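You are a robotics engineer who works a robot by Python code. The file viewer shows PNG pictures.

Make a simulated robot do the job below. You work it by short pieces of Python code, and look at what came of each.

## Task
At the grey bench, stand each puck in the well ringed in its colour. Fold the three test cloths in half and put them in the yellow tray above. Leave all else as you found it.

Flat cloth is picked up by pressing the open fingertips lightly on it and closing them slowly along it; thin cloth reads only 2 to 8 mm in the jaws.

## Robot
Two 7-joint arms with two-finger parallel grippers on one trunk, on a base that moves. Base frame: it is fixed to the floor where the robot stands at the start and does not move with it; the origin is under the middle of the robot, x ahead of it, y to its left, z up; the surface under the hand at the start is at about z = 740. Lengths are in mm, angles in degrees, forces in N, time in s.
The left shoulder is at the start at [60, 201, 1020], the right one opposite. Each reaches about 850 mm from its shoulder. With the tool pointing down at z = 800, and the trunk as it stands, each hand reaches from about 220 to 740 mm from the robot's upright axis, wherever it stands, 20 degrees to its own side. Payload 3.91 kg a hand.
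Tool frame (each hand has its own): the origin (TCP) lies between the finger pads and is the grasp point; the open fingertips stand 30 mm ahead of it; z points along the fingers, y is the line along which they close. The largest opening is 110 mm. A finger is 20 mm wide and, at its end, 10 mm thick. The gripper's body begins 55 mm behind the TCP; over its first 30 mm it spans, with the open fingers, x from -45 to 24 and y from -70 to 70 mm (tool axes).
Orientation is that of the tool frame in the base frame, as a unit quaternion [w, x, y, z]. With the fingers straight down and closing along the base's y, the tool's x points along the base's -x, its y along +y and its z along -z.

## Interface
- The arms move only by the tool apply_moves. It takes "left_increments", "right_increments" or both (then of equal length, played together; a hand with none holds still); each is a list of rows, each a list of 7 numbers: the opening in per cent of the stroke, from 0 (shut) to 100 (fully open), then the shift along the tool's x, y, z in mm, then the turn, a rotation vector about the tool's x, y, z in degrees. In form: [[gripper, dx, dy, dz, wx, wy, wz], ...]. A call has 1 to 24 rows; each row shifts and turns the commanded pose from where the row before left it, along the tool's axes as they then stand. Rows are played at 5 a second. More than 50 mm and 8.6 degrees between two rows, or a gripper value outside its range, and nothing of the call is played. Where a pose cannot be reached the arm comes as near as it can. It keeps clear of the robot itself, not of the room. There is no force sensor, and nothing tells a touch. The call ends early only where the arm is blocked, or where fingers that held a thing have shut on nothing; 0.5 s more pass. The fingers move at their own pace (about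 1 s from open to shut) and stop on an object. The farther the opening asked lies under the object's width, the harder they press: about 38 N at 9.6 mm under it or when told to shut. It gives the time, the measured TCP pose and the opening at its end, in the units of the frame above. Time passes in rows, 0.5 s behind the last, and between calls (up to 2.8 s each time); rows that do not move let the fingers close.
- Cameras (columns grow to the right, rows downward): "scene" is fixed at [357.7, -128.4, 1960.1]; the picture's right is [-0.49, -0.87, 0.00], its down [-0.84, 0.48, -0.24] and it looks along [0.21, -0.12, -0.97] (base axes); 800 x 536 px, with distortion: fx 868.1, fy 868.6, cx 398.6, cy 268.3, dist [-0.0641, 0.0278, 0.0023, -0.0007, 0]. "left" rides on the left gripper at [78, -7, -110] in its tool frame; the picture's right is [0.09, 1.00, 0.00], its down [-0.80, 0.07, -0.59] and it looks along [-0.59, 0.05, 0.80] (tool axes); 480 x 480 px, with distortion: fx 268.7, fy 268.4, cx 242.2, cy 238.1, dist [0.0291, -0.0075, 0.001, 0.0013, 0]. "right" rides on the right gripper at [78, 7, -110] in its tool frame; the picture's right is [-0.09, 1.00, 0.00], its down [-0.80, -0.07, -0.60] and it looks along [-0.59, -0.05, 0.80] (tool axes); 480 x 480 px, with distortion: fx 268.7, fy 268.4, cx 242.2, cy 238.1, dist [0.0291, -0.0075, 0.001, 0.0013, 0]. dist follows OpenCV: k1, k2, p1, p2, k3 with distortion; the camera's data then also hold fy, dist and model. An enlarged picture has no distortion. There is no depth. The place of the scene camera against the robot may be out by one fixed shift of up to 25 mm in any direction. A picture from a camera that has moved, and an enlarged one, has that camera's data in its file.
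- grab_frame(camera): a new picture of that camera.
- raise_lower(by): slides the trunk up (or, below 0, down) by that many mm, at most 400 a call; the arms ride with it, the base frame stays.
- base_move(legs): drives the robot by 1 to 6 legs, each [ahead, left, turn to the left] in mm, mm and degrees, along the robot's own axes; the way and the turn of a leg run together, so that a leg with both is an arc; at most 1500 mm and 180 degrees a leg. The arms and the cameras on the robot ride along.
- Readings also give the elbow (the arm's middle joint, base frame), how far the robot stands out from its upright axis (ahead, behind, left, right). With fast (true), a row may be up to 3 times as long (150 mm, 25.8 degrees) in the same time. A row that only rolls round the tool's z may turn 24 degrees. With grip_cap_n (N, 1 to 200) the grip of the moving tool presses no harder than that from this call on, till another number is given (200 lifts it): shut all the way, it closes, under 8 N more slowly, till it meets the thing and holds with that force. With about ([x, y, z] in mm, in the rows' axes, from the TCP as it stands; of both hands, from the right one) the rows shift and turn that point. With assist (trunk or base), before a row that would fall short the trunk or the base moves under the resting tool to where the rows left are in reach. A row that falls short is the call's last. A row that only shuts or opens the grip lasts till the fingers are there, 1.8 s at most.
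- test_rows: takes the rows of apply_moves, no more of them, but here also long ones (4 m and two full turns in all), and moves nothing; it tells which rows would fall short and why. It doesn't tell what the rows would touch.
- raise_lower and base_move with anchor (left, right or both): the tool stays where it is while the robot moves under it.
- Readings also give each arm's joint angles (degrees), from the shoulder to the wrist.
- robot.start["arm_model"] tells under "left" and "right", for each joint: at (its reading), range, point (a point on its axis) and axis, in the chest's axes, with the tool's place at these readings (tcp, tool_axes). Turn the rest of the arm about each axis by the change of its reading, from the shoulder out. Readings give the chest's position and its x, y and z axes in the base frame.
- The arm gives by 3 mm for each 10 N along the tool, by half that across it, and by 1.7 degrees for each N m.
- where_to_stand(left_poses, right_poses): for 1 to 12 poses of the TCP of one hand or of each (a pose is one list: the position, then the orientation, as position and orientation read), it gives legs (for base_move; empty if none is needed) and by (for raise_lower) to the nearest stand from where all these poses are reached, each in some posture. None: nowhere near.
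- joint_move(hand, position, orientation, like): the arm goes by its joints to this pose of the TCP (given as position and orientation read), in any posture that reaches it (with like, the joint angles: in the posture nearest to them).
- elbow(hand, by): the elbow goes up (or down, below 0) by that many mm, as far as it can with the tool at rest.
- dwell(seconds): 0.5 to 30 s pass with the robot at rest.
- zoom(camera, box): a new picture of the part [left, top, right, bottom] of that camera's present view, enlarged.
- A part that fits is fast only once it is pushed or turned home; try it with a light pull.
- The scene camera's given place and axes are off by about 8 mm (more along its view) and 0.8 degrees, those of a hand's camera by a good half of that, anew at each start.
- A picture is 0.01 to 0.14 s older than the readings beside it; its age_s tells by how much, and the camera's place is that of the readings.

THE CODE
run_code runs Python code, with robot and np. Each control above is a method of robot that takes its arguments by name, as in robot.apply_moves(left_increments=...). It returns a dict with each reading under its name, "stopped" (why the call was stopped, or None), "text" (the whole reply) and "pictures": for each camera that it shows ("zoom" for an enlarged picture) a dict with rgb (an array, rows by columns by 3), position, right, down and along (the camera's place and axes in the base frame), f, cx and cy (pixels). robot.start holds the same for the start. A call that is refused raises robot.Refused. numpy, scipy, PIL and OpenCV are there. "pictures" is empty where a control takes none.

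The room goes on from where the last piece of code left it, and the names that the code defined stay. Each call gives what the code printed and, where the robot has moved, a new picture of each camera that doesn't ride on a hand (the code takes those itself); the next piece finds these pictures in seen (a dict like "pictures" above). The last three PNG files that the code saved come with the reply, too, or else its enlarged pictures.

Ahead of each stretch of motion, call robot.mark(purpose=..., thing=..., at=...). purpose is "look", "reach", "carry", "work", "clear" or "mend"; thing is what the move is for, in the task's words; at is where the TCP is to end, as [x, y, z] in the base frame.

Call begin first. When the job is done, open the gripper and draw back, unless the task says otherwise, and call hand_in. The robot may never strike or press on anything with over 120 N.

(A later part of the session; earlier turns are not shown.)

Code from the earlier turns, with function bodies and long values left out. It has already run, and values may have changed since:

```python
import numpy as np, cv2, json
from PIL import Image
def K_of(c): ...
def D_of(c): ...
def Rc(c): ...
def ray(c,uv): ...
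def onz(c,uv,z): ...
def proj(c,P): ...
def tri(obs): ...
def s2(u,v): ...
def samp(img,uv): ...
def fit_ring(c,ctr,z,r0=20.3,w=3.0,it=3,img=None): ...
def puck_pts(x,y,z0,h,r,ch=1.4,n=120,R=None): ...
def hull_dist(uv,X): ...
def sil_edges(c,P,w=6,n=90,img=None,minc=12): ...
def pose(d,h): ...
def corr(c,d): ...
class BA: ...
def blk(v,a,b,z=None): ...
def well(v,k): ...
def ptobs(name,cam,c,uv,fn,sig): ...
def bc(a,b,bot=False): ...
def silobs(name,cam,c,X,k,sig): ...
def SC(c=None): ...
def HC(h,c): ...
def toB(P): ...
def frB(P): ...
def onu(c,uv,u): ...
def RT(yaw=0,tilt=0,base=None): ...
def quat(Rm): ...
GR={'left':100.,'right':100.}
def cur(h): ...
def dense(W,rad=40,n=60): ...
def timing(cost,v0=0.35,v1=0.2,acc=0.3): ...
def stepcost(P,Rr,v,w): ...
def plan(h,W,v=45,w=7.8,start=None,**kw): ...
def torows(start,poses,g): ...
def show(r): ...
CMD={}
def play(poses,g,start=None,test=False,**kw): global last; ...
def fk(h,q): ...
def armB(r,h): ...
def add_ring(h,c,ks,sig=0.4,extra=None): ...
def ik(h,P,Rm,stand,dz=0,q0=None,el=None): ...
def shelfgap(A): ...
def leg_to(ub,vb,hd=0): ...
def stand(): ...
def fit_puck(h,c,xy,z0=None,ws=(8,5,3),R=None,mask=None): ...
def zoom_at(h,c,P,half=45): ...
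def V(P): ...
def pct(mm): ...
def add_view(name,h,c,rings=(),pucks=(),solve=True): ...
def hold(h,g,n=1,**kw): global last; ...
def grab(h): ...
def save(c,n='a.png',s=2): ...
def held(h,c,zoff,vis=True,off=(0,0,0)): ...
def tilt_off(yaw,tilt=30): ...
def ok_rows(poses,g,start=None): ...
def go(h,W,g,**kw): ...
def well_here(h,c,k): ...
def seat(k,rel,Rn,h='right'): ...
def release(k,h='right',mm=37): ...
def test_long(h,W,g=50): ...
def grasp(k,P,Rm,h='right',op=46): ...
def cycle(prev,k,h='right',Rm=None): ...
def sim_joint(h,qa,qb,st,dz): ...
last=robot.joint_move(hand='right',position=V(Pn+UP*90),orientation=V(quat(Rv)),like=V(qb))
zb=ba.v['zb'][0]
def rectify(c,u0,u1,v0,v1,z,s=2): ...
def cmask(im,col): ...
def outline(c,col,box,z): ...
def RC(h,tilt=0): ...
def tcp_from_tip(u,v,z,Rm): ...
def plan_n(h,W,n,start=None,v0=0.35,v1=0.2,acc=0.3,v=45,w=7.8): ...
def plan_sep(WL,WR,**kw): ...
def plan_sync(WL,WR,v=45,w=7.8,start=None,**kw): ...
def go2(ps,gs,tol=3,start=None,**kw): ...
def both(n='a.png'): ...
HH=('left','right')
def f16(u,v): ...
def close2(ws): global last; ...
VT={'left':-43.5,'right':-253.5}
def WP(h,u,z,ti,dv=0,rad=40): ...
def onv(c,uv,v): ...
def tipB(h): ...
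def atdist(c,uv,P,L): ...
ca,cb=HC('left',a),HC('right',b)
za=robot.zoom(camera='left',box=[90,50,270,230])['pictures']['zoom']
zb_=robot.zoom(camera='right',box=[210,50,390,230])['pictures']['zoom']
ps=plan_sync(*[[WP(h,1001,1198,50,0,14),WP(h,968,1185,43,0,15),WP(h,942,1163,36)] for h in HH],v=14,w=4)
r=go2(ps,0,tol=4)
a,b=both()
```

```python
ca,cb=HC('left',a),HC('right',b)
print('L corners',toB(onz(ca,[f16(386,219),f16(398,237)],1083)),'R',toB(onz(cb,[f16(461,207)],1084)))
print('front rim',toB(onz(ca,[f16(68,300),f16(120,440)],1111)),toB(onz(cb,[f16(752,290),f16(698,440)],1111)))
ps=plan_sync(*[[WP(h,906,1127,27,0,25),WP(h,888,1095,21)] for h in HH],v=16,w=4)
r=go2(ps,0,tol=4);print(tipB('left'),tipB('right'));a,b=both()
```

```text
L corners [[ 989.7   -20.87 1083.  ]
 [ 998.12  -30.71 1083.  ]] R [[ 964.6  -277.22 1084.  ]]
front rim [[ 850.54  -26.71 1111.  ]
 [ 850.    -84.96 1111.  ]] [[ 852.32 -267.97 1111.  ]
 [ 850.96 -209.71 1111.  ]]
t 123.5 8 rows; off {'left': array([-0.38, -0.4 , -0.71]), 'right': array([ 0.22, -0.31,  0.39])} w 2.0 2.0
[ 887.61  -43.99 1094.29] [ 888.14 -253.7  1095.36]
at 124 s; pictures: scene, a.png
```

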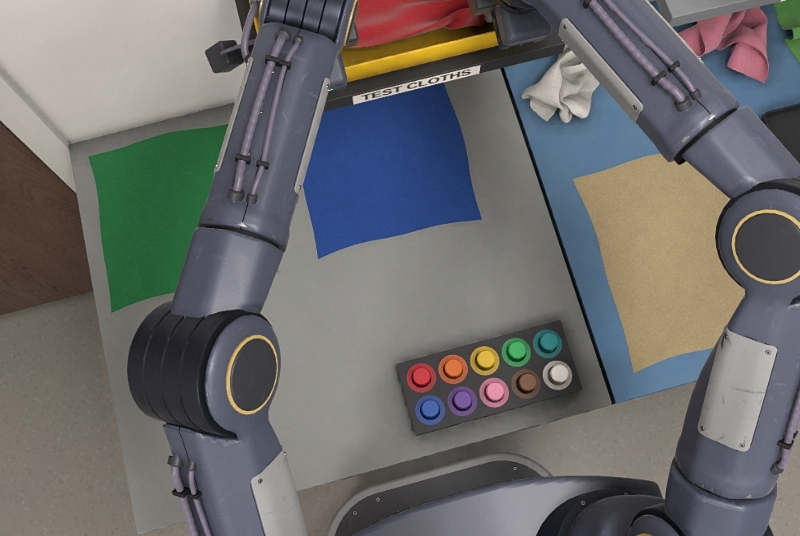

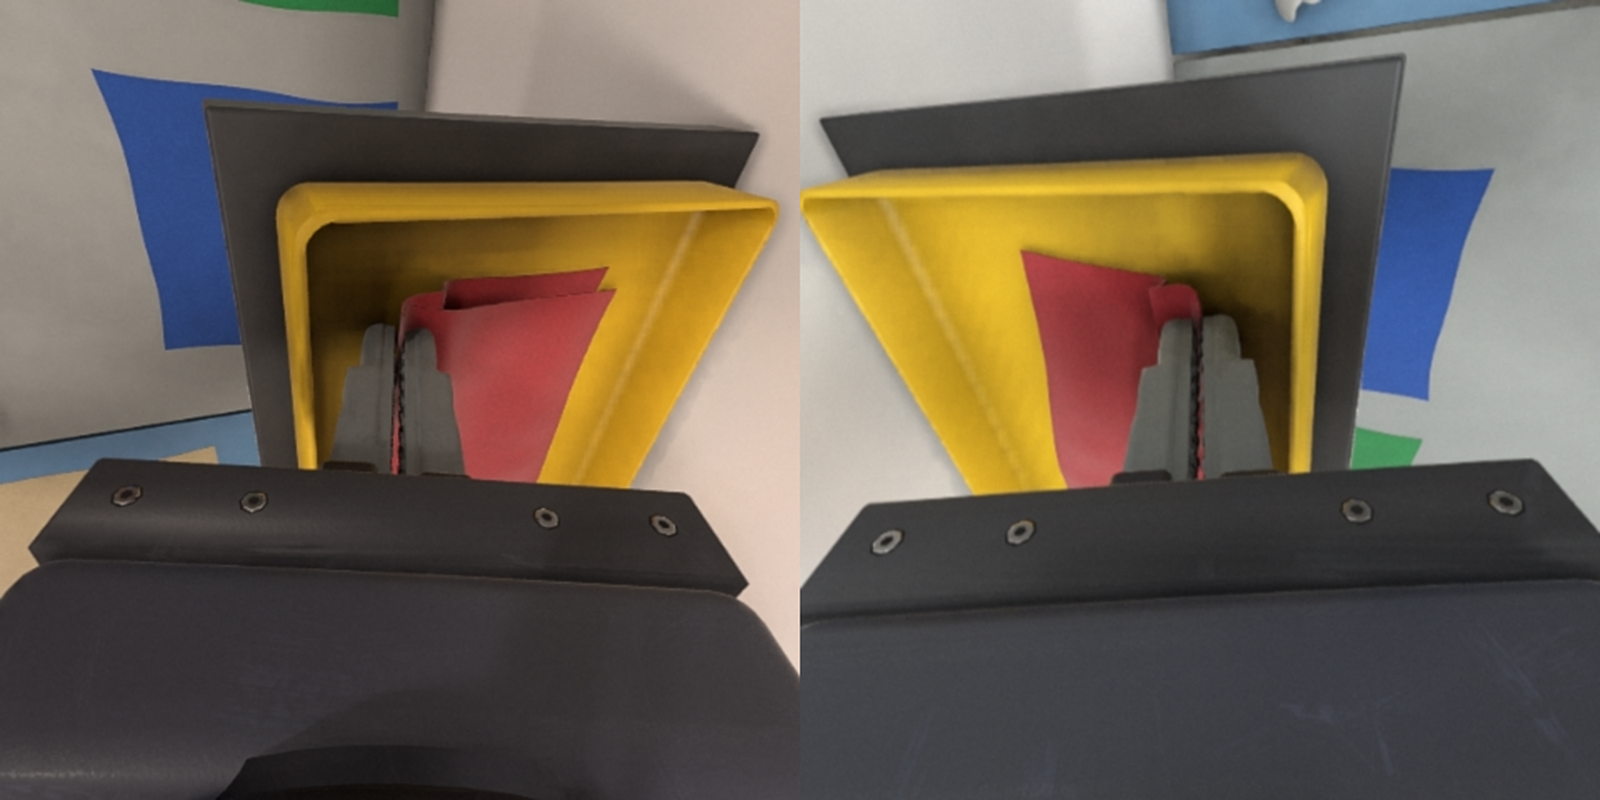

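```python
ca,cb=HC('left',a),HC('right',b)
print('L corners',toB(onz(ca,[f16(608,267),f16(616,289)],1083)),'R',toB(onz(cb,[f16(221,250)],1085)))
print('front rim inner',toB(onz(ca,[f16(307,300),f16(315,450)],1111)),toB(onz(cb,[f16(494,290),f16(491,450)],1111)))
za=robot.zoom(camera='left',box=[200,120,390,310])['pictures']['zoom'];zb_=robot.zoom(camera='right',box=[110,120,300,310])['pictures']['zoom']
Image.fromarray(np.hstack([za['rgb'],zb_['rgb']])).resize((1600,800),Image.LANCZOS).save('b.png')
zs=robot.zoom(camera='scene',box=[330,0,530,100])['pictures']['zoom'];save(zs,'c.png',1)
```

```text
L corners [[ 986.98  -22.86 1083.  ]
 [ 996.44  -33.67 1083.  ]] R [[ 963.69 -280.94 1085.  ]]
front rim inner [[ 852.13  -13.58 1111.  ]
 [ 852.18  -70.51 1111.  ]] [[ 853.76 -283.08 1111.  ]
 [ 853.36 -226.37 1111.  ]]
at 124 s; pictures: b.png, c.png
```

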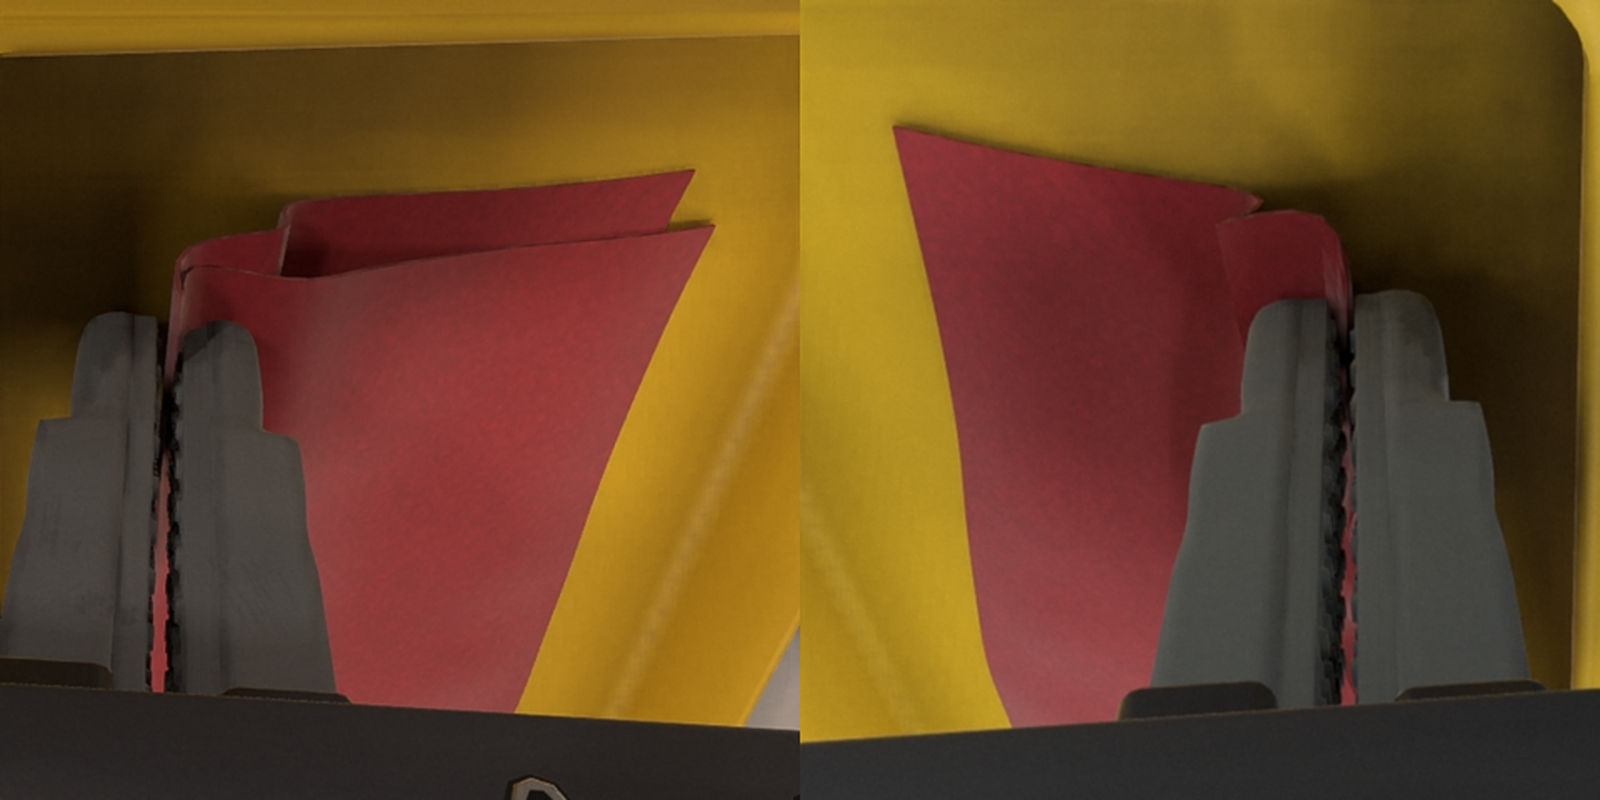

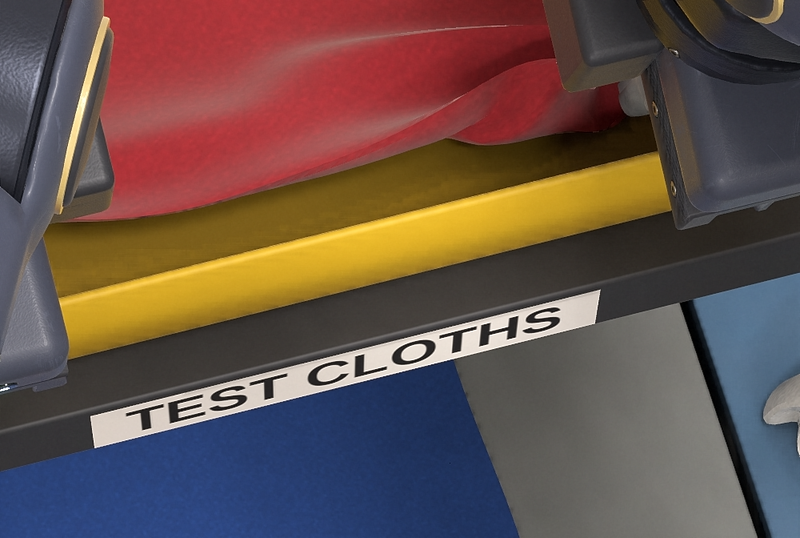

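```python
ps=plan_sync([WP('left',883,1094,17)],[WP('right',877,1096,11,-1)],v=8,w=4)
r=go2(ps,0,tol=4);print(tipB('left'),tipB('right'))
robot.mark(purpose='clear',thing='red test cloth',at=V(WP('right',865,1165,20)[0]))
close2([13]);print(last['left_gripper_width'],last['right_gripper_width'])
ps=plan_sync([WP('left',880,1125,18,0,15),WP('left',862,1170,24)],[WP('right',875,1127,13,-1,15),WP('right',862,1170,24)],v=22,w=5)
n=len(ps['left']);r=go2(ps,{h:np.interp(np.arange(n),[1,n-1],[pct(13),pct(40)]) for h in HH},tol=4);a,b=both()
```

```text
t 125.0 5 rows; off {'left': array([ 0.54, -0.65,  0.01]), 'right': array([ 0.15,  0.43, -0.15])} w 2.0 2.0
[ 883.59  -43.96 1094.03] [ 877.1  -254.13 1095.84]
13.3 13.3
t 127.4 7 rows; off {'left': array([-0.59, -1.04, -0.31]), 'right': array([ 0.11,  0.22, -0.71])} w 40.1 40.1
at 127 s; pictures: scene, a.png
```

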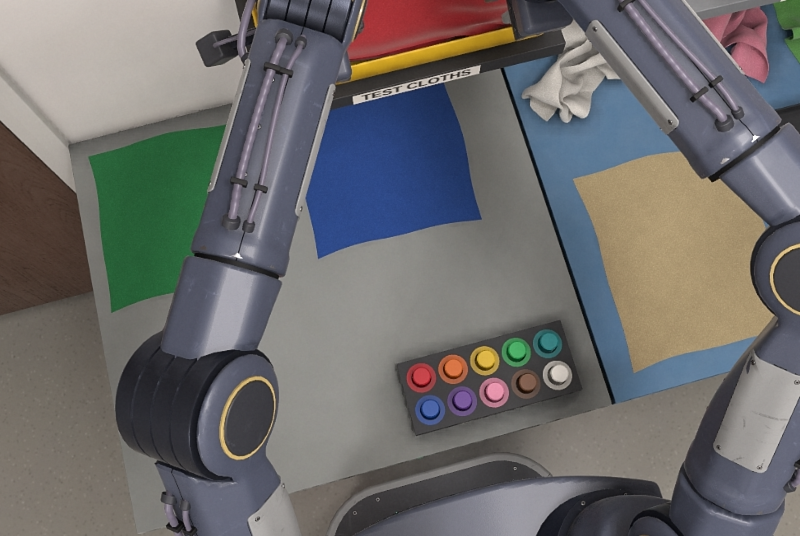

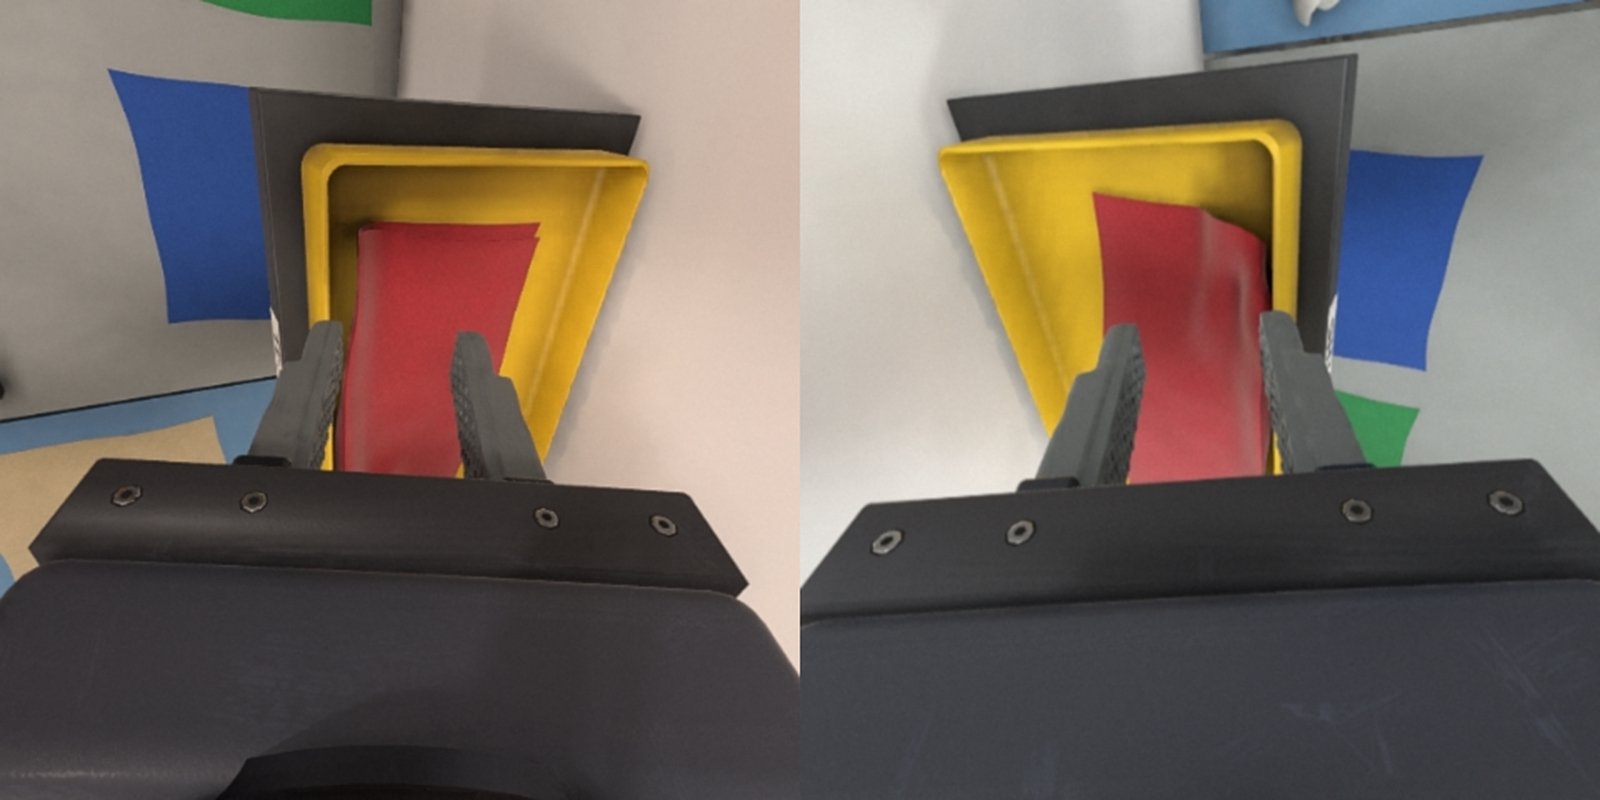

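```python
def tray_view(a,b,z=1085,n='b.png'):
    ims=[]
    for c in (HC('left',a),HC('right',b)):
        im,U,Vv=rectify(c,830,1050,-330,30,z,s=3);im=im.copy()
        for u in range(850,1050,50):cv2.line(im,(0,int((1050-u)*3)),(25,int((1050-u)*3)),(255,255,255),1);cv2.putText(im,str(u),(28,int((1050-u)*3)+4),0,0.45,(255,255,255),1)
        for v in range(-300,30,50):cv2.line(im,(int((30-v)*3),0),(int((30-v)*3),20),(255,255,255),1);cv2.putText(im,str(v),(int((30-v)*3)-15,35),0,0.45,(255,255,255),1)
        ims.append(im)
    Image.fromarray(np.vstack(ims)).save(n)
tray_view(a,b)
za=robot.zoom(camera='left',box=[170,100,360,290])['pictures']['zoom'];zb_=robot.zoom(camera='right',box=[130,100,320,290])['pictures']['zoom']
Image.fromarray(np.hstack([za['rgb'],zb_['rgb']])).resize((1600,800),Image.LANCZOS).save('c.png')
zs=robot.zoom(camera='scene',box=[330,0,530,100])['pictures']['zoom'];save(zs,'d.png',1)
```

```text
at 127 s; pictures: b.png, c.png, d.png
```

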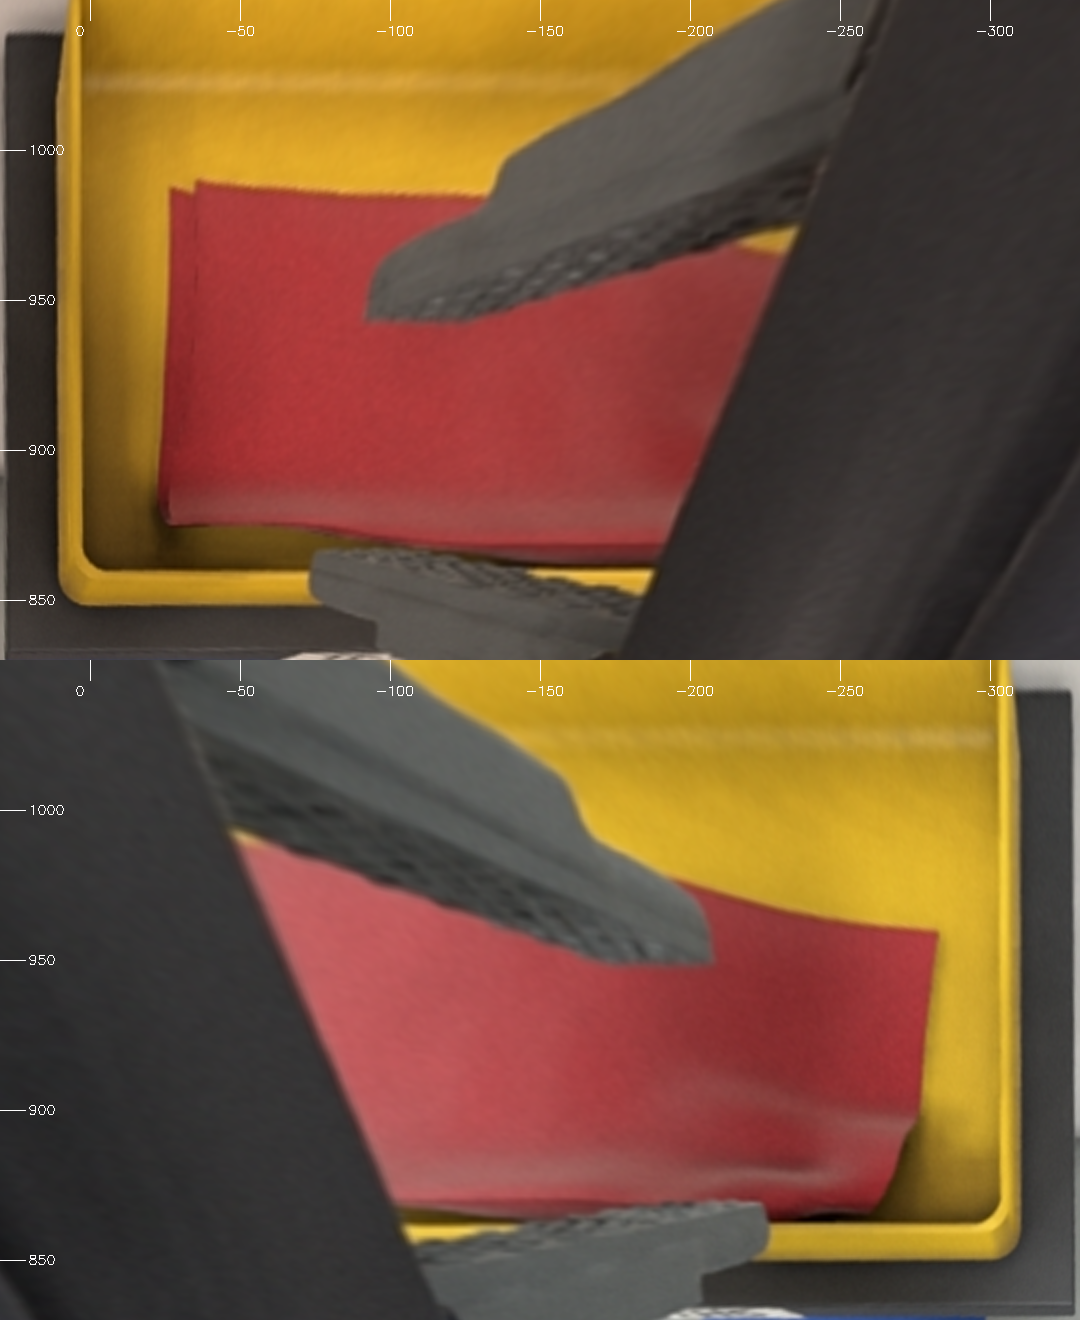

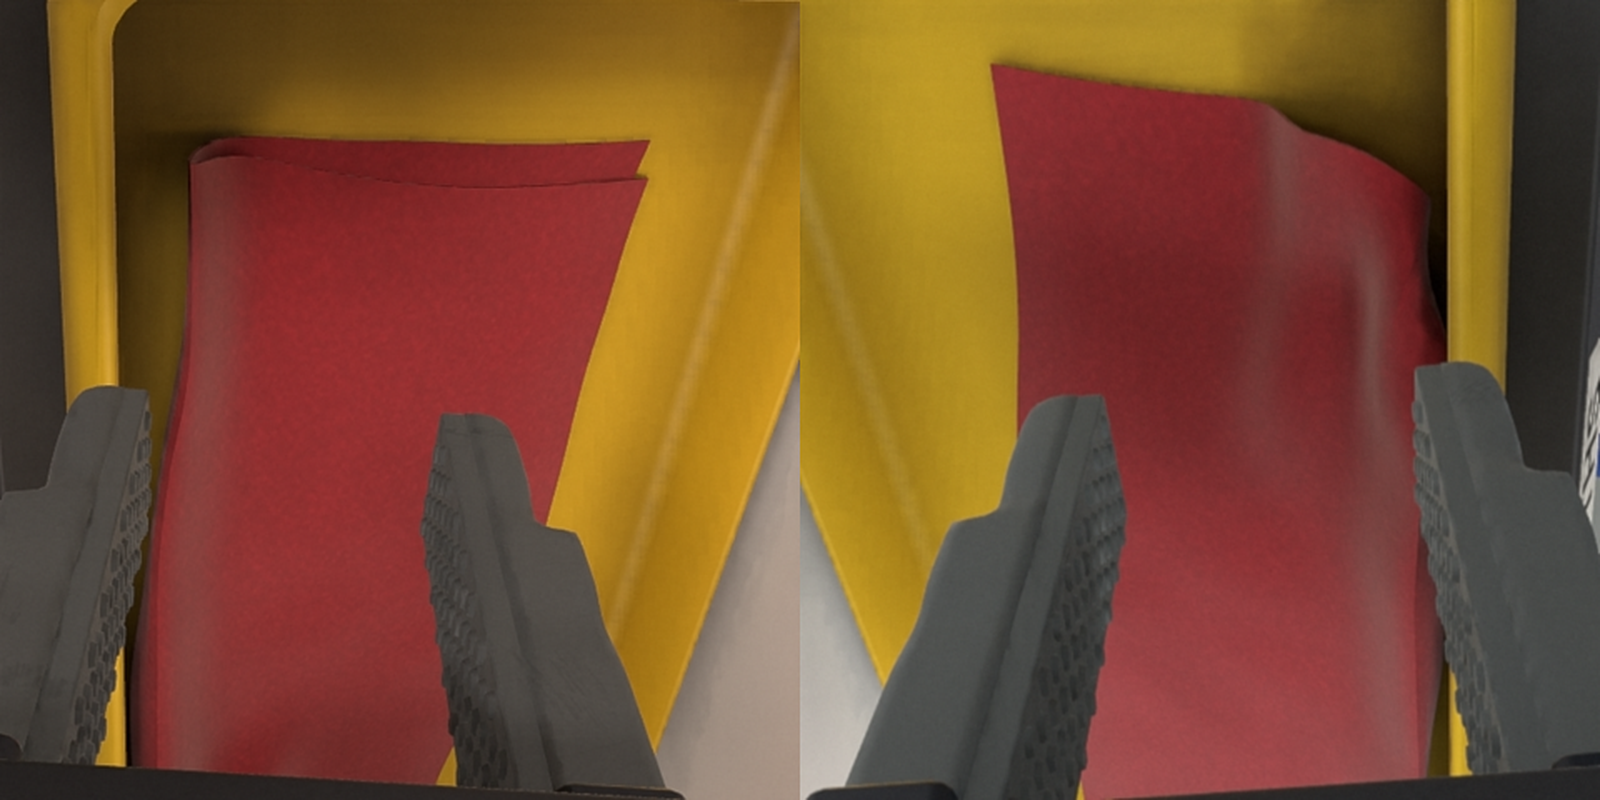

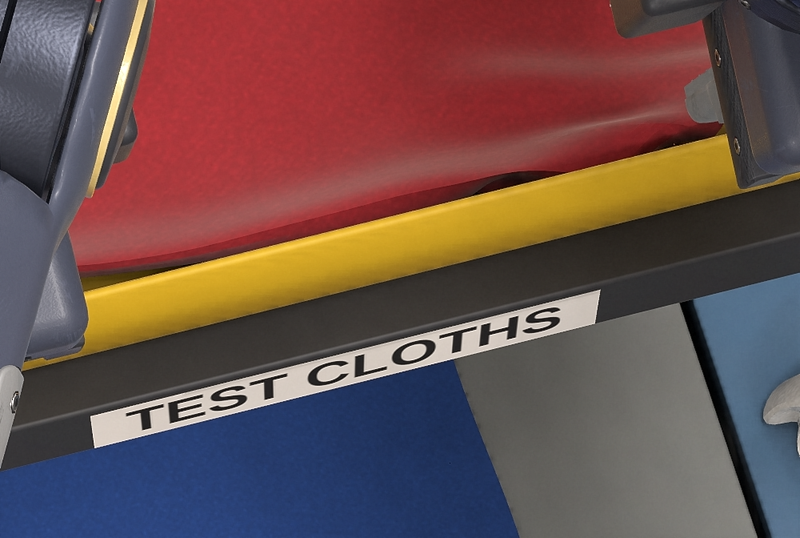

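```python
ZC=741.0   # fingertip height at first touch on a flat cloth
def TP(h,u,v,z,ti=0,rad=40):
    Rm=RC(h,ti);return (tcp_from_tip(u,v,z,Rm),Rm,rad)
VB={'left':-10,'right':-209}
robot.mark(purpose='reach',thing='blue test cloth',at=V(TP('right',784,VB['right'],ZC)[0]))
ps=plan_sync(*[[TP(h,700,VT[h]+5,1165,12,(110,120)),TP(h,712,VB[h],800,0,(150,50)),TP(h,783,VB[h],ZC+9)] for h in HH],v0=0.35,v1=0.15)
st=stand();dzT=last['chest position'][2]-1019.7
for h in HH:
    q=last[h+'_joint angles'];gaps=[]
    for P,Rm in ps[h]:
        q,e,A=ik(h,toB(P),Rm,st,dzT,q0=q);gaps.append(round(shelfgap(A)))
    print(h,gaps)
print([toB(p[0]+30*p[1][:,2]).round().tolist() for p in ps['right']])
n=len(ps['left']);gs={h:np.interp(np.arange(n),[2,8],[GR[h],pct(14)]) for h in HH};ok_rows(ps,gs)
```

```text
left [178, 183, 193, 196, 185, 166, 148, 138, 135, 133, 125, 112, 100, 89, 85, 84]
right [178, 183, 193, 196, 185, 166, 148, 138, 135, 133, 125, 112, 100, 89, 85, 85]
[[847.0, -253.0, 1169.0], [819.0, -252.0, 1168.0], [778.0, -250.0, 1163.0], [739.0, -247.0, 1145.0], [714.0, -243.0, 1111.0], [705.0, -238.0, 1070.0], [704.0, -234.0, 1029.0], [706.0, -229.0, 987.0], [707.0, -225.0, 946.0], [709.0, -220.0, 905.0], [714.0, -216.0, 863.0], [722.0, -212.0, 823.0], [739.0, -210.0, 785.0], [763.0, -209.0, 764.0], [778.0, -209.0, 754.0], [783.0, -209.0, 750.0]]
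at 127 s; pictures: scene
```

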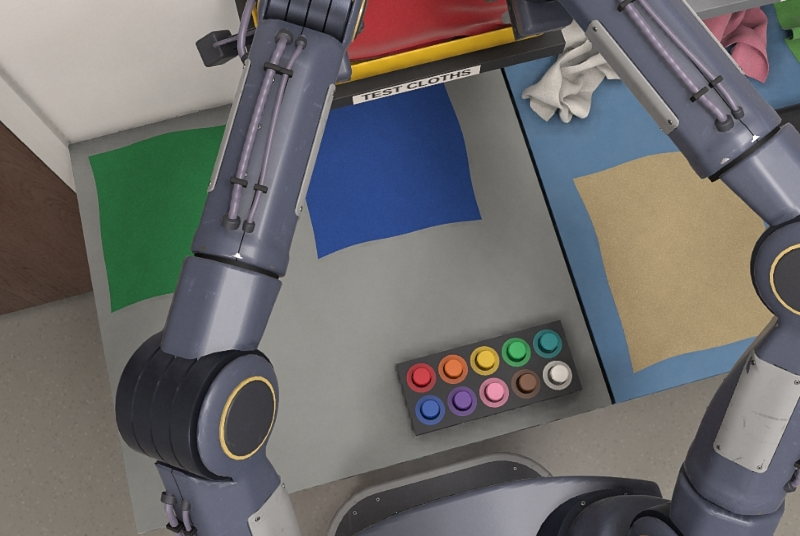

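```python
r=go2(ps,gs,tol=4);show(r);print([shelfgap(armB(r,h)) for h in HH]);a,b=both()
```

```text
t 131.8 16 rows; off {'left': array([ 0.96, -2.44, -0.5 ]), 'right': array([-1.42,  0.15,  0.4 ])} w 13.9 13.9
t=131.8 stopped=None
 left: B[783.96 -12.44 779.5 ] w=13.9 q=[-7.2, 73.3, 5.0, 67.5, -33.8, 47.6, -56.7] elbowB=[ 589.  117. 1195.]
 right: B[ 781.58 -208.85  780.4 ] w=13.9 q=[7.1, 70.5, 18.4, 72.2, -51.2, 51.1, -52.8] elbowB=[ 585. -356. 1183.]
[np.float64(83.48470158867794), np.float64(84.62404421641916)]
at 132 s; pictures: scene, a.png
```

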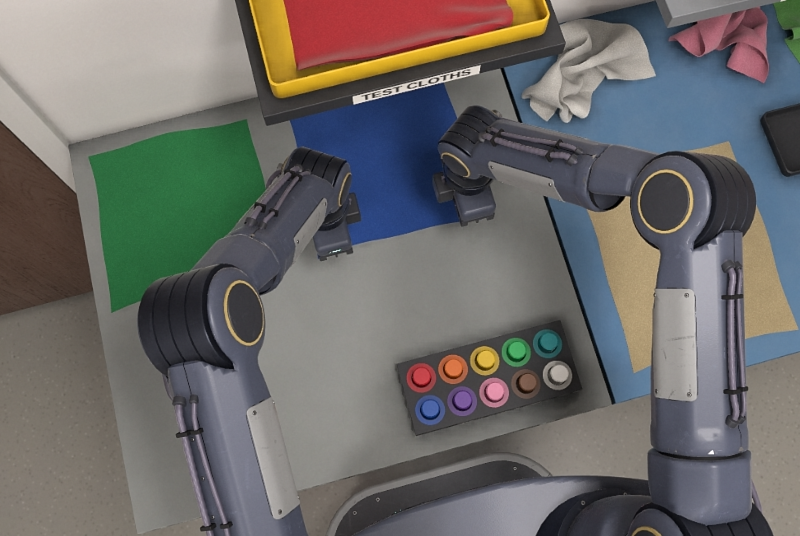

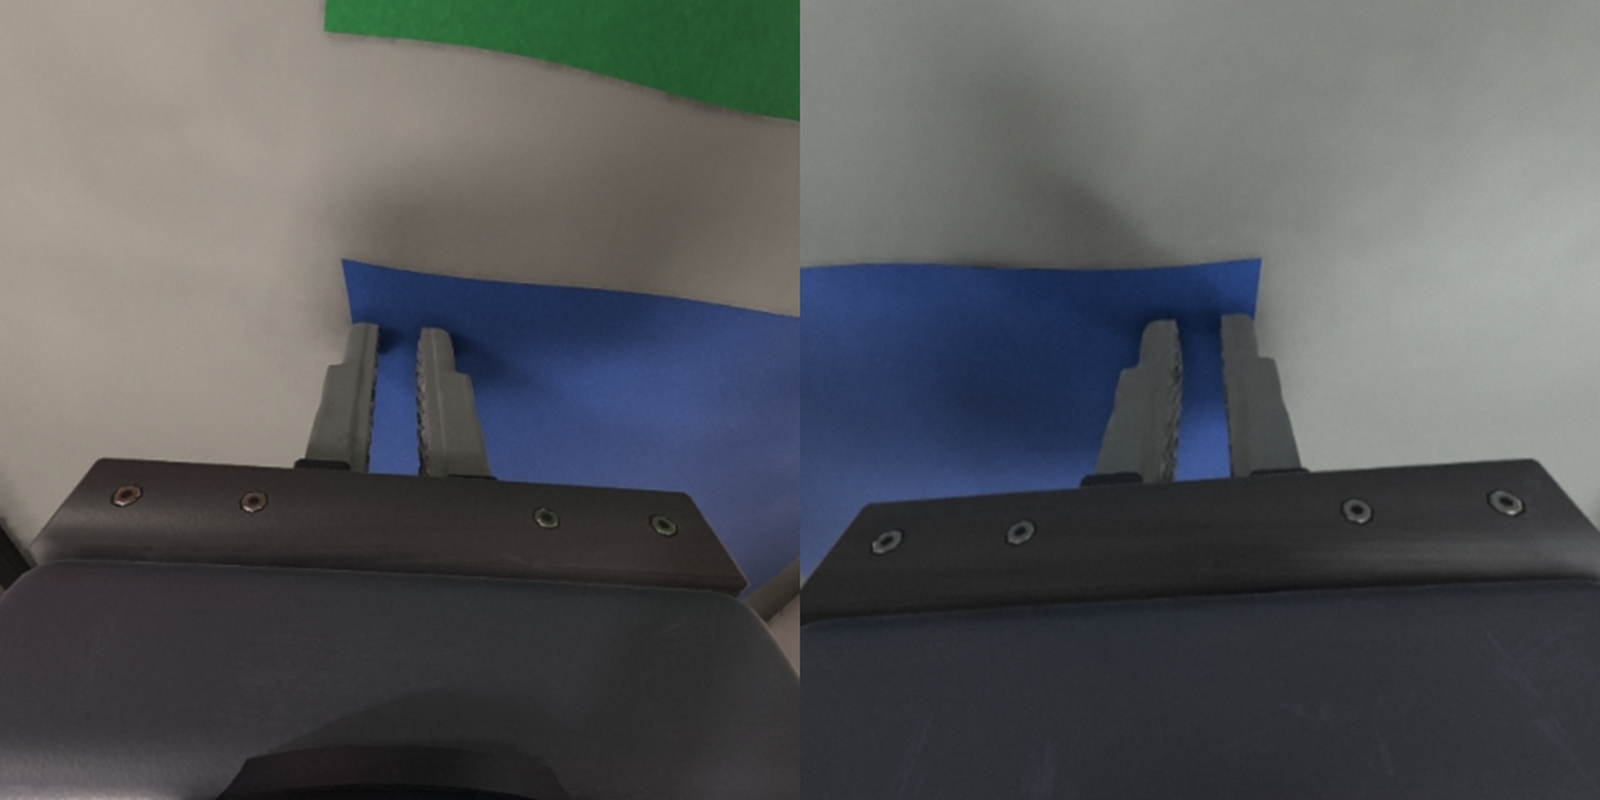

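```python
zs=robot.zoom(camera='scene',box=[260,0,560,110])['pictures']['zoom'];save(zs,'d.png',2)
robot.mark(purpose='work',thing='blue test cloth',at=V(TP('right',646,VB['right'],ZC)[0]))
p1=plan_sync(*[[TP(h,786,VB[h],ZC-2.2)] for h in HH],v=8)
S_={h:p1[h][-1] for h in HH}
p2=plan_sync(*[[TP(h,646,VB[h],ZC-2.2)] for h in HH],v=20,start=S_,v0=0.2,acc=0.25)
ps={h:p1[h]+p2[h] for h in HH}
r=go2(ps,pct(14),tol=5);show(r);a,b=both()
```

```text
t 135.1 15 rows; off {'left': array([1.91, 0.17, 2.4 ]), 'right': array([2.8 , 0.21, 2.1 ])} w 13.9 13.6
t=135.1 stopped=None
 left: B[647.91  -9.83 771.2 ] w=13.9 q=[-16.4, 63.8, -4.4, 100.9, -39.2, 25.2, -39.1] elbowB=[ 558.   94. 1259.]
 right: B[ 648.8  -208.79  770.9 ] w=13.6 q=[2.5, 60.2, 8.5, 104.3, -62.3, 31.4, -29.8] elbowB=[ 563. -350. 1243.]
at 135 s; pictures: scene, d.png, a.png
```

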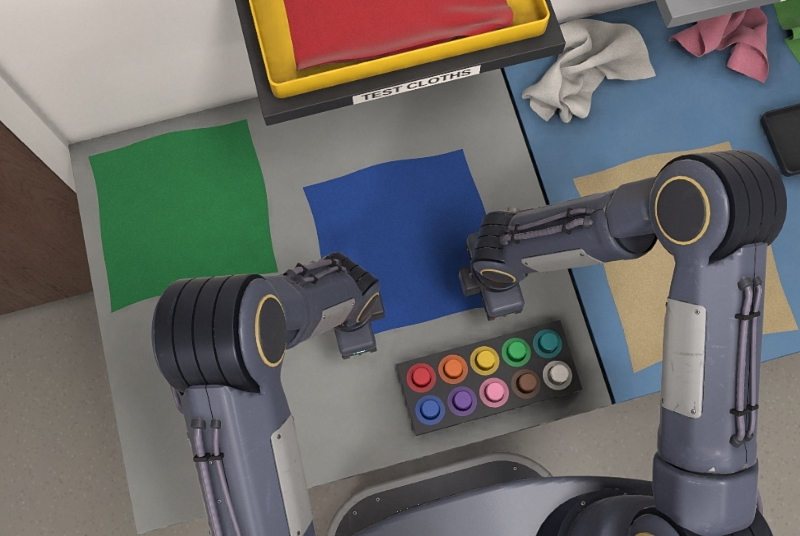

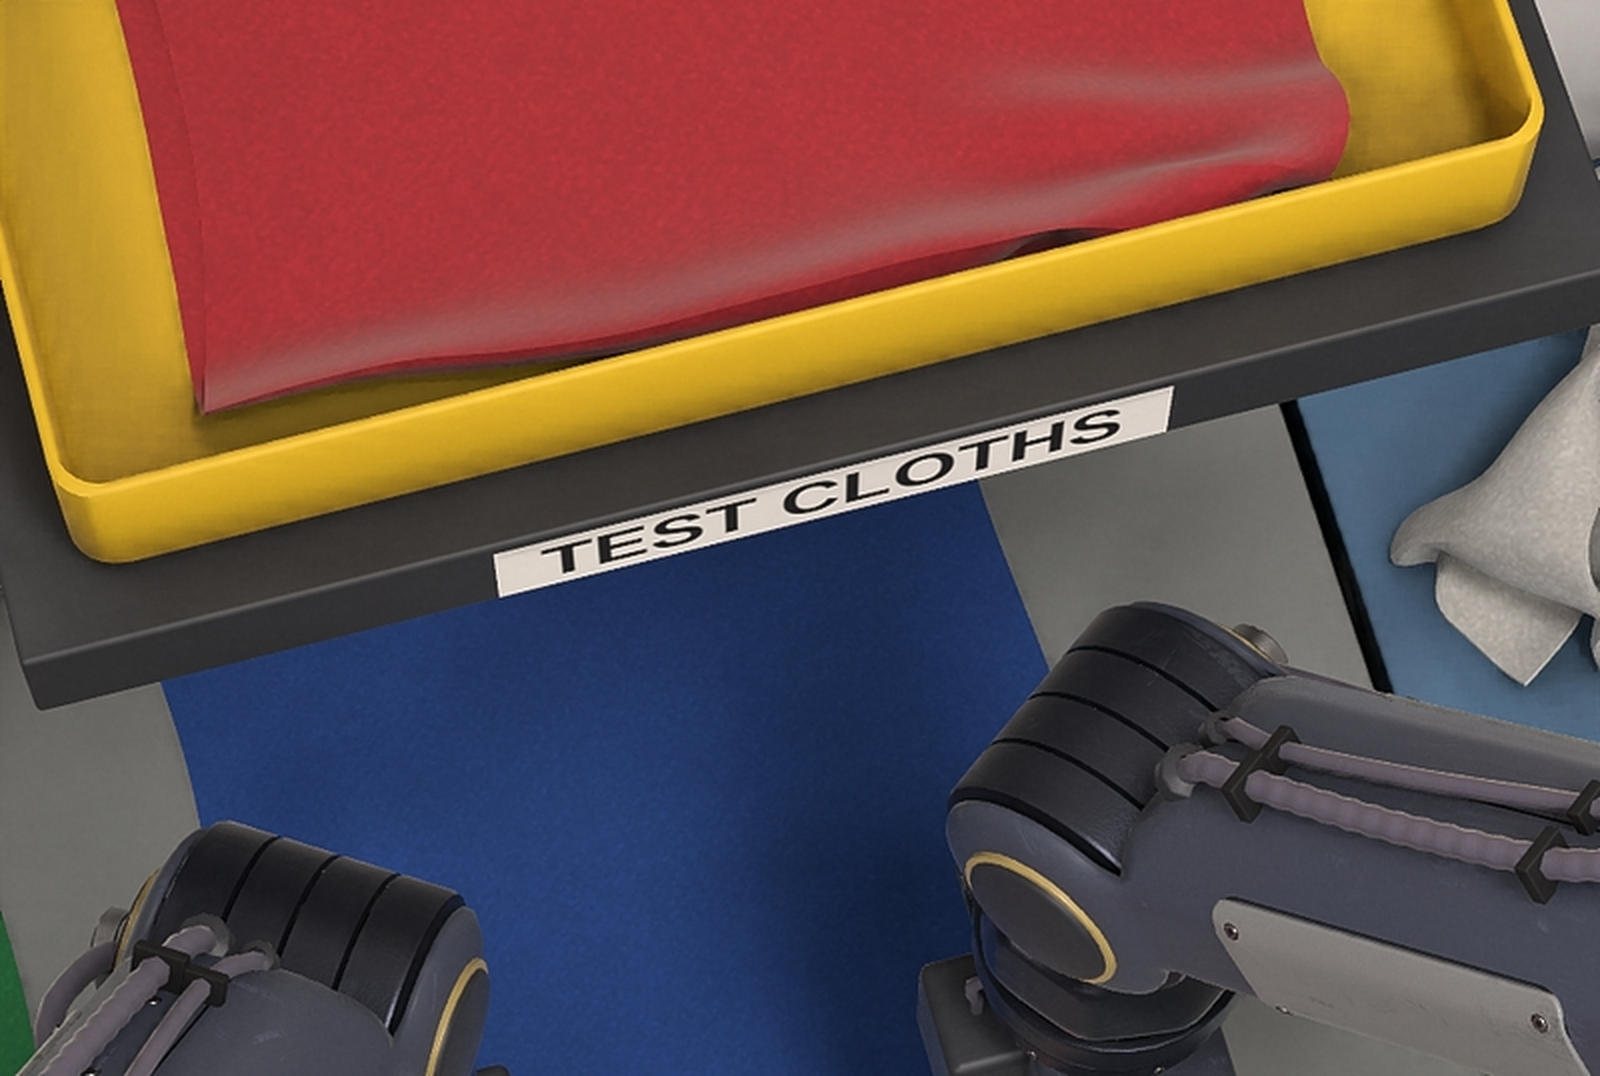

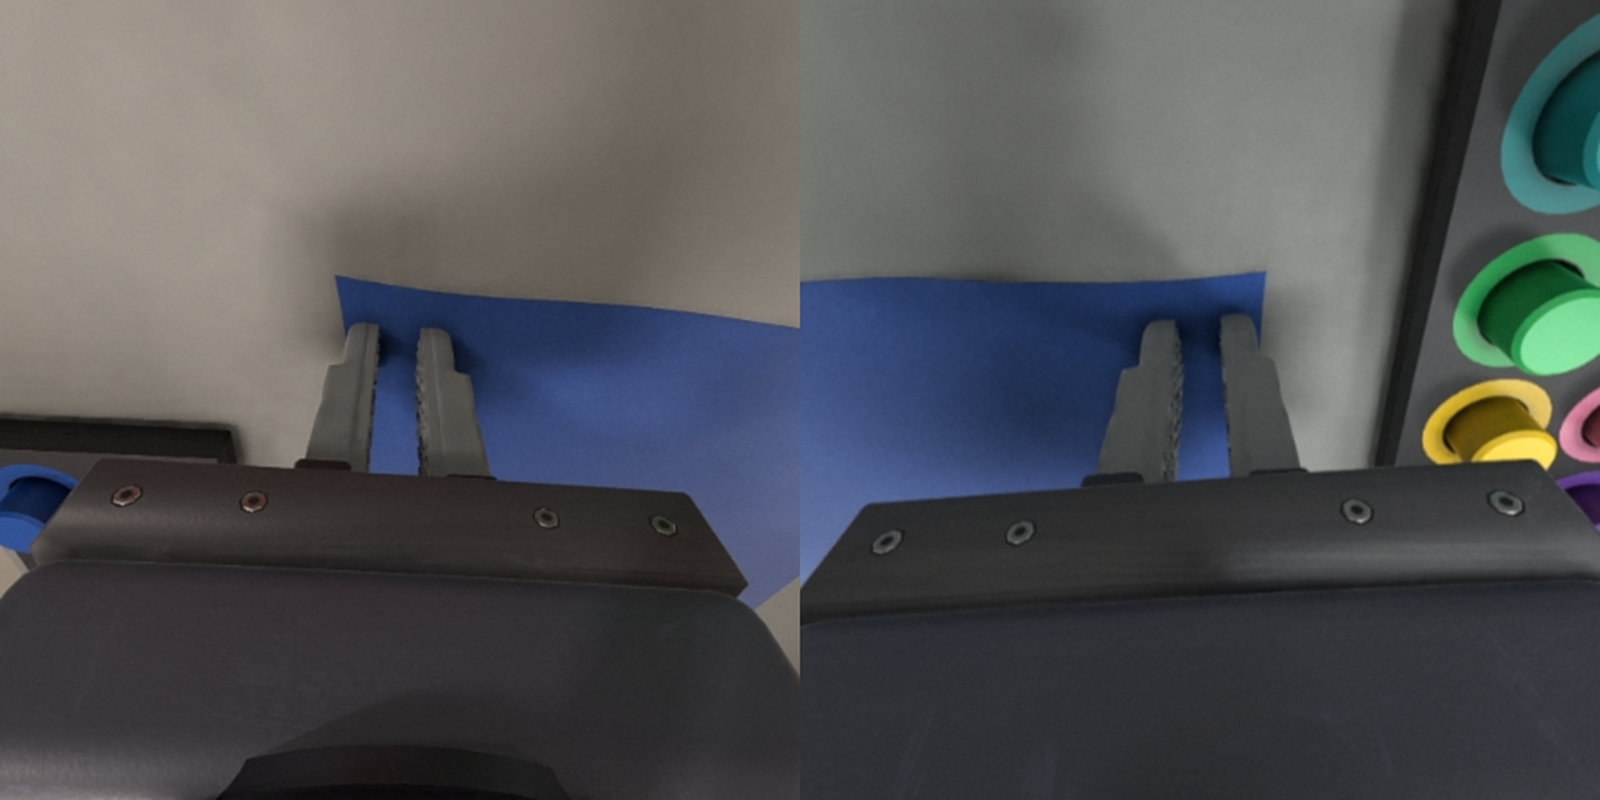

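```python
ca,cb=HC('left',a),HC('right',b)
nl=toB(onz(ca,f16(335,275),zb+3))[0];nr=toB(onz(cb,f16(466,271),zb+3))[0]
z=robot.zoom(camera='scene',box=[280,120,500,268])['pictures']['zoom']
im,U,Vv=rectify(SC(z),800,900,-260,40,zb+3,s=3);m=cmask(im,'blue');uu,vv=np.meshgrid(U,Vv,indexing='ij');u,v=uu[m],vv[m]
fl=np.array([u[(u+v).argmax()],v[(u+v).argmax()]]);fr=np.array([u[(u-v).argmax()],v[(u-v).argmax()]]);print(nl,nr,fl,fr)
ml=(nl[:2]+fl)/2;mr=(nr[:2]+fr)/2;print('mid',ml,mr)
OPC=46
GB={'left':(ml[0]+2,ml[1]-23.5),'right':(mr[0]+1,mr[1]+15)};print(GB)
robot.mark(purpose='reach',thing='blue test cloth',at=V(TP('right',*GB['right'],ZC)[0]))
S_={h:CMD[h] for h in HH}
ps=plan_sync(*[[TP(h,650,VB[h],ZC+20,0,(12,25)),TP(h,GB[h][0]-5,GB[h][1],ZC+20,0,(25,8)),TP(h,*GB[h],ZC+7)] for h in HH],v=32,start=S_)
n=len(ps['left']);r=go2(ps,{h:np.interp(np.arange(n),[1,3],[pct(14),pct(OPC)]) for h in HH},tol=4,start=S_);show(r);print([shelfgap(armB(r,h)) for h in HH]);a,b=both()
```

```text
[625.16  16.71 740.57] [ 626.71 -233.    740.57] [877.    12.67] [ 875.33 -236.33]
mid [751.08  14.69] [ 751.02 -234.67]
{'left': (np.float64(753.0781093504743), np.float64(-8.812035694336835)), 'right': (np.float64(752.0193912278276), np.float64(-219.66838748648098))}
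t 137.0 7 rows; off {'left': array([-0.4 ,  0.37,  0.7 ]), 'right': array([ 0.53, -0.63,  0.3 ])} w 46.2 46.2
t=137.0 stopped=None
 left: B[752.68  -8.45 778.7 ] w=46.2 q=[-8.5, 69.8, 3.1, 76.5, -34.9, 42.7, -52.9] elbowB=[ 581.  118. 1215.]
 right: B[ 752.55 -220.3   778.3 ] w=46.2 q=[7.8, 66.8, 16.1, 80.6, -52.0, 46.4, -50.1] elbowB=[ 577. -366. 1200.]
[np.float64(106.63626026744139), np.float64(107.40944229714414)]
at 137 s; pictures: scene, a.png
```

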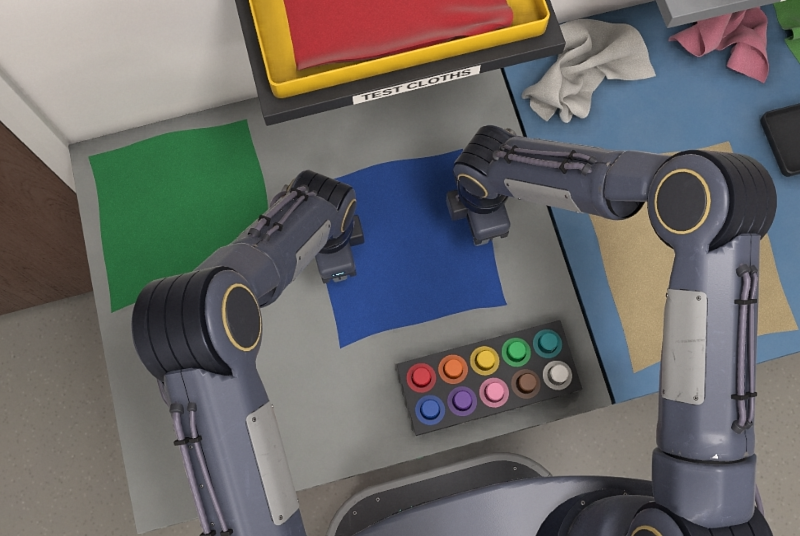

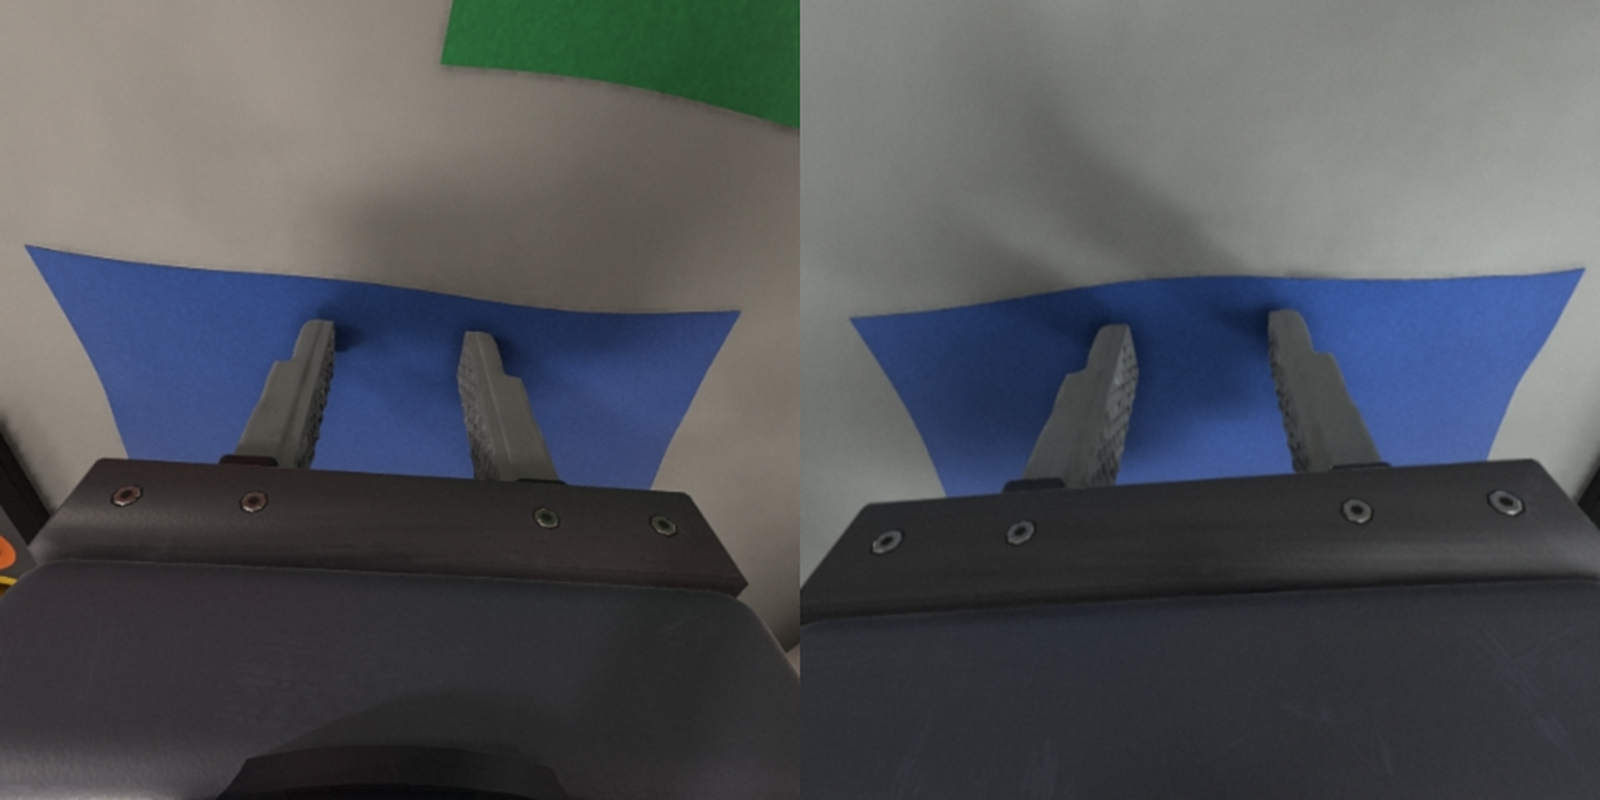

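```python
ca,cb=HC('left',a),HC('right',b)
cl=toB(onz(ca,[f16(24,245),f16(741,311)],zb+3));cr=toB(onz(cb,[f16(49,318),f16(786,267)],zb+3));print(cl,cr,cl.mean(0),cr.mean(0))
GB={'left':(cl.mean(0)[0]+2,GB['left'][1]),'right':(cr.mean(0)[0]+1,GB['right'][1])};print(GB)
robot.mark(purpose='work',thing='blue test cloth',at=V(TP('right',*GB['right'],ZC)[0]))
ps=plan_sync(*[[TP(h,*GB[h],ZC+3,0,2),TP(h,*GB[h],ZC-3.0)] for h in HH],v=7)
r=go2(ps,pct(OPC),tol=5.5)
r=close2([38,30,22,14,7,0]);show(r);a,b=both()
za=robot.zoom(camera='left',box=[180,150,300,270])['pictures']['zoom'];zb_=robot.zoom(camera='right',box=[180,150,300,270])['pictures']['zoom']
Image.fromarray(np.hstack([za['rgb'],zb_['rgb']])).resize((1440,720),Image.LANCZOS).save('b.png')
```

```text
[[625.42  16.56 740.57]
 [876.71  13.02 740.57]] [[ 874.1  -237.56  740.57]
 [ 625.52 -232.6   740.57]] [751.06  14.79 740.57] [ 749.81 -235.08  740.57]
{'left': (np.float64(753.0630058218544), np.float64(-8.812035694336835)), 'right': (np.float64(750.810820220966), np.float64(-219.66838748648098))}
t 138.1 4 rows; off {'left': array([0.2 , 0.11, 3.1 ]), 'right': array([-0.12,  0.11,  2.8 ])} w 46.2 46.2
t=139.9 stopped=stopped in row 2 (left hand): the held thing left the tool; the commanded pose is now the measured one
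 left: B[754.21  -8.76 771.4 ] w=28.9 q=[-8.0, 70.9, 3.2, 75.6, -34.8, 42.4, -53.4] elbowB=[ 584.  119. 1208.]
 right: B[ 750.23 -219.37  771.1 ] w=28.6 q=[7.6, 67.3, 15.3, 81.2, -52.6, 44.8, -48.8] elbowB=[ 579. -363. 1198.]
at 140 s; pictures: scene, a.png, b.png
```

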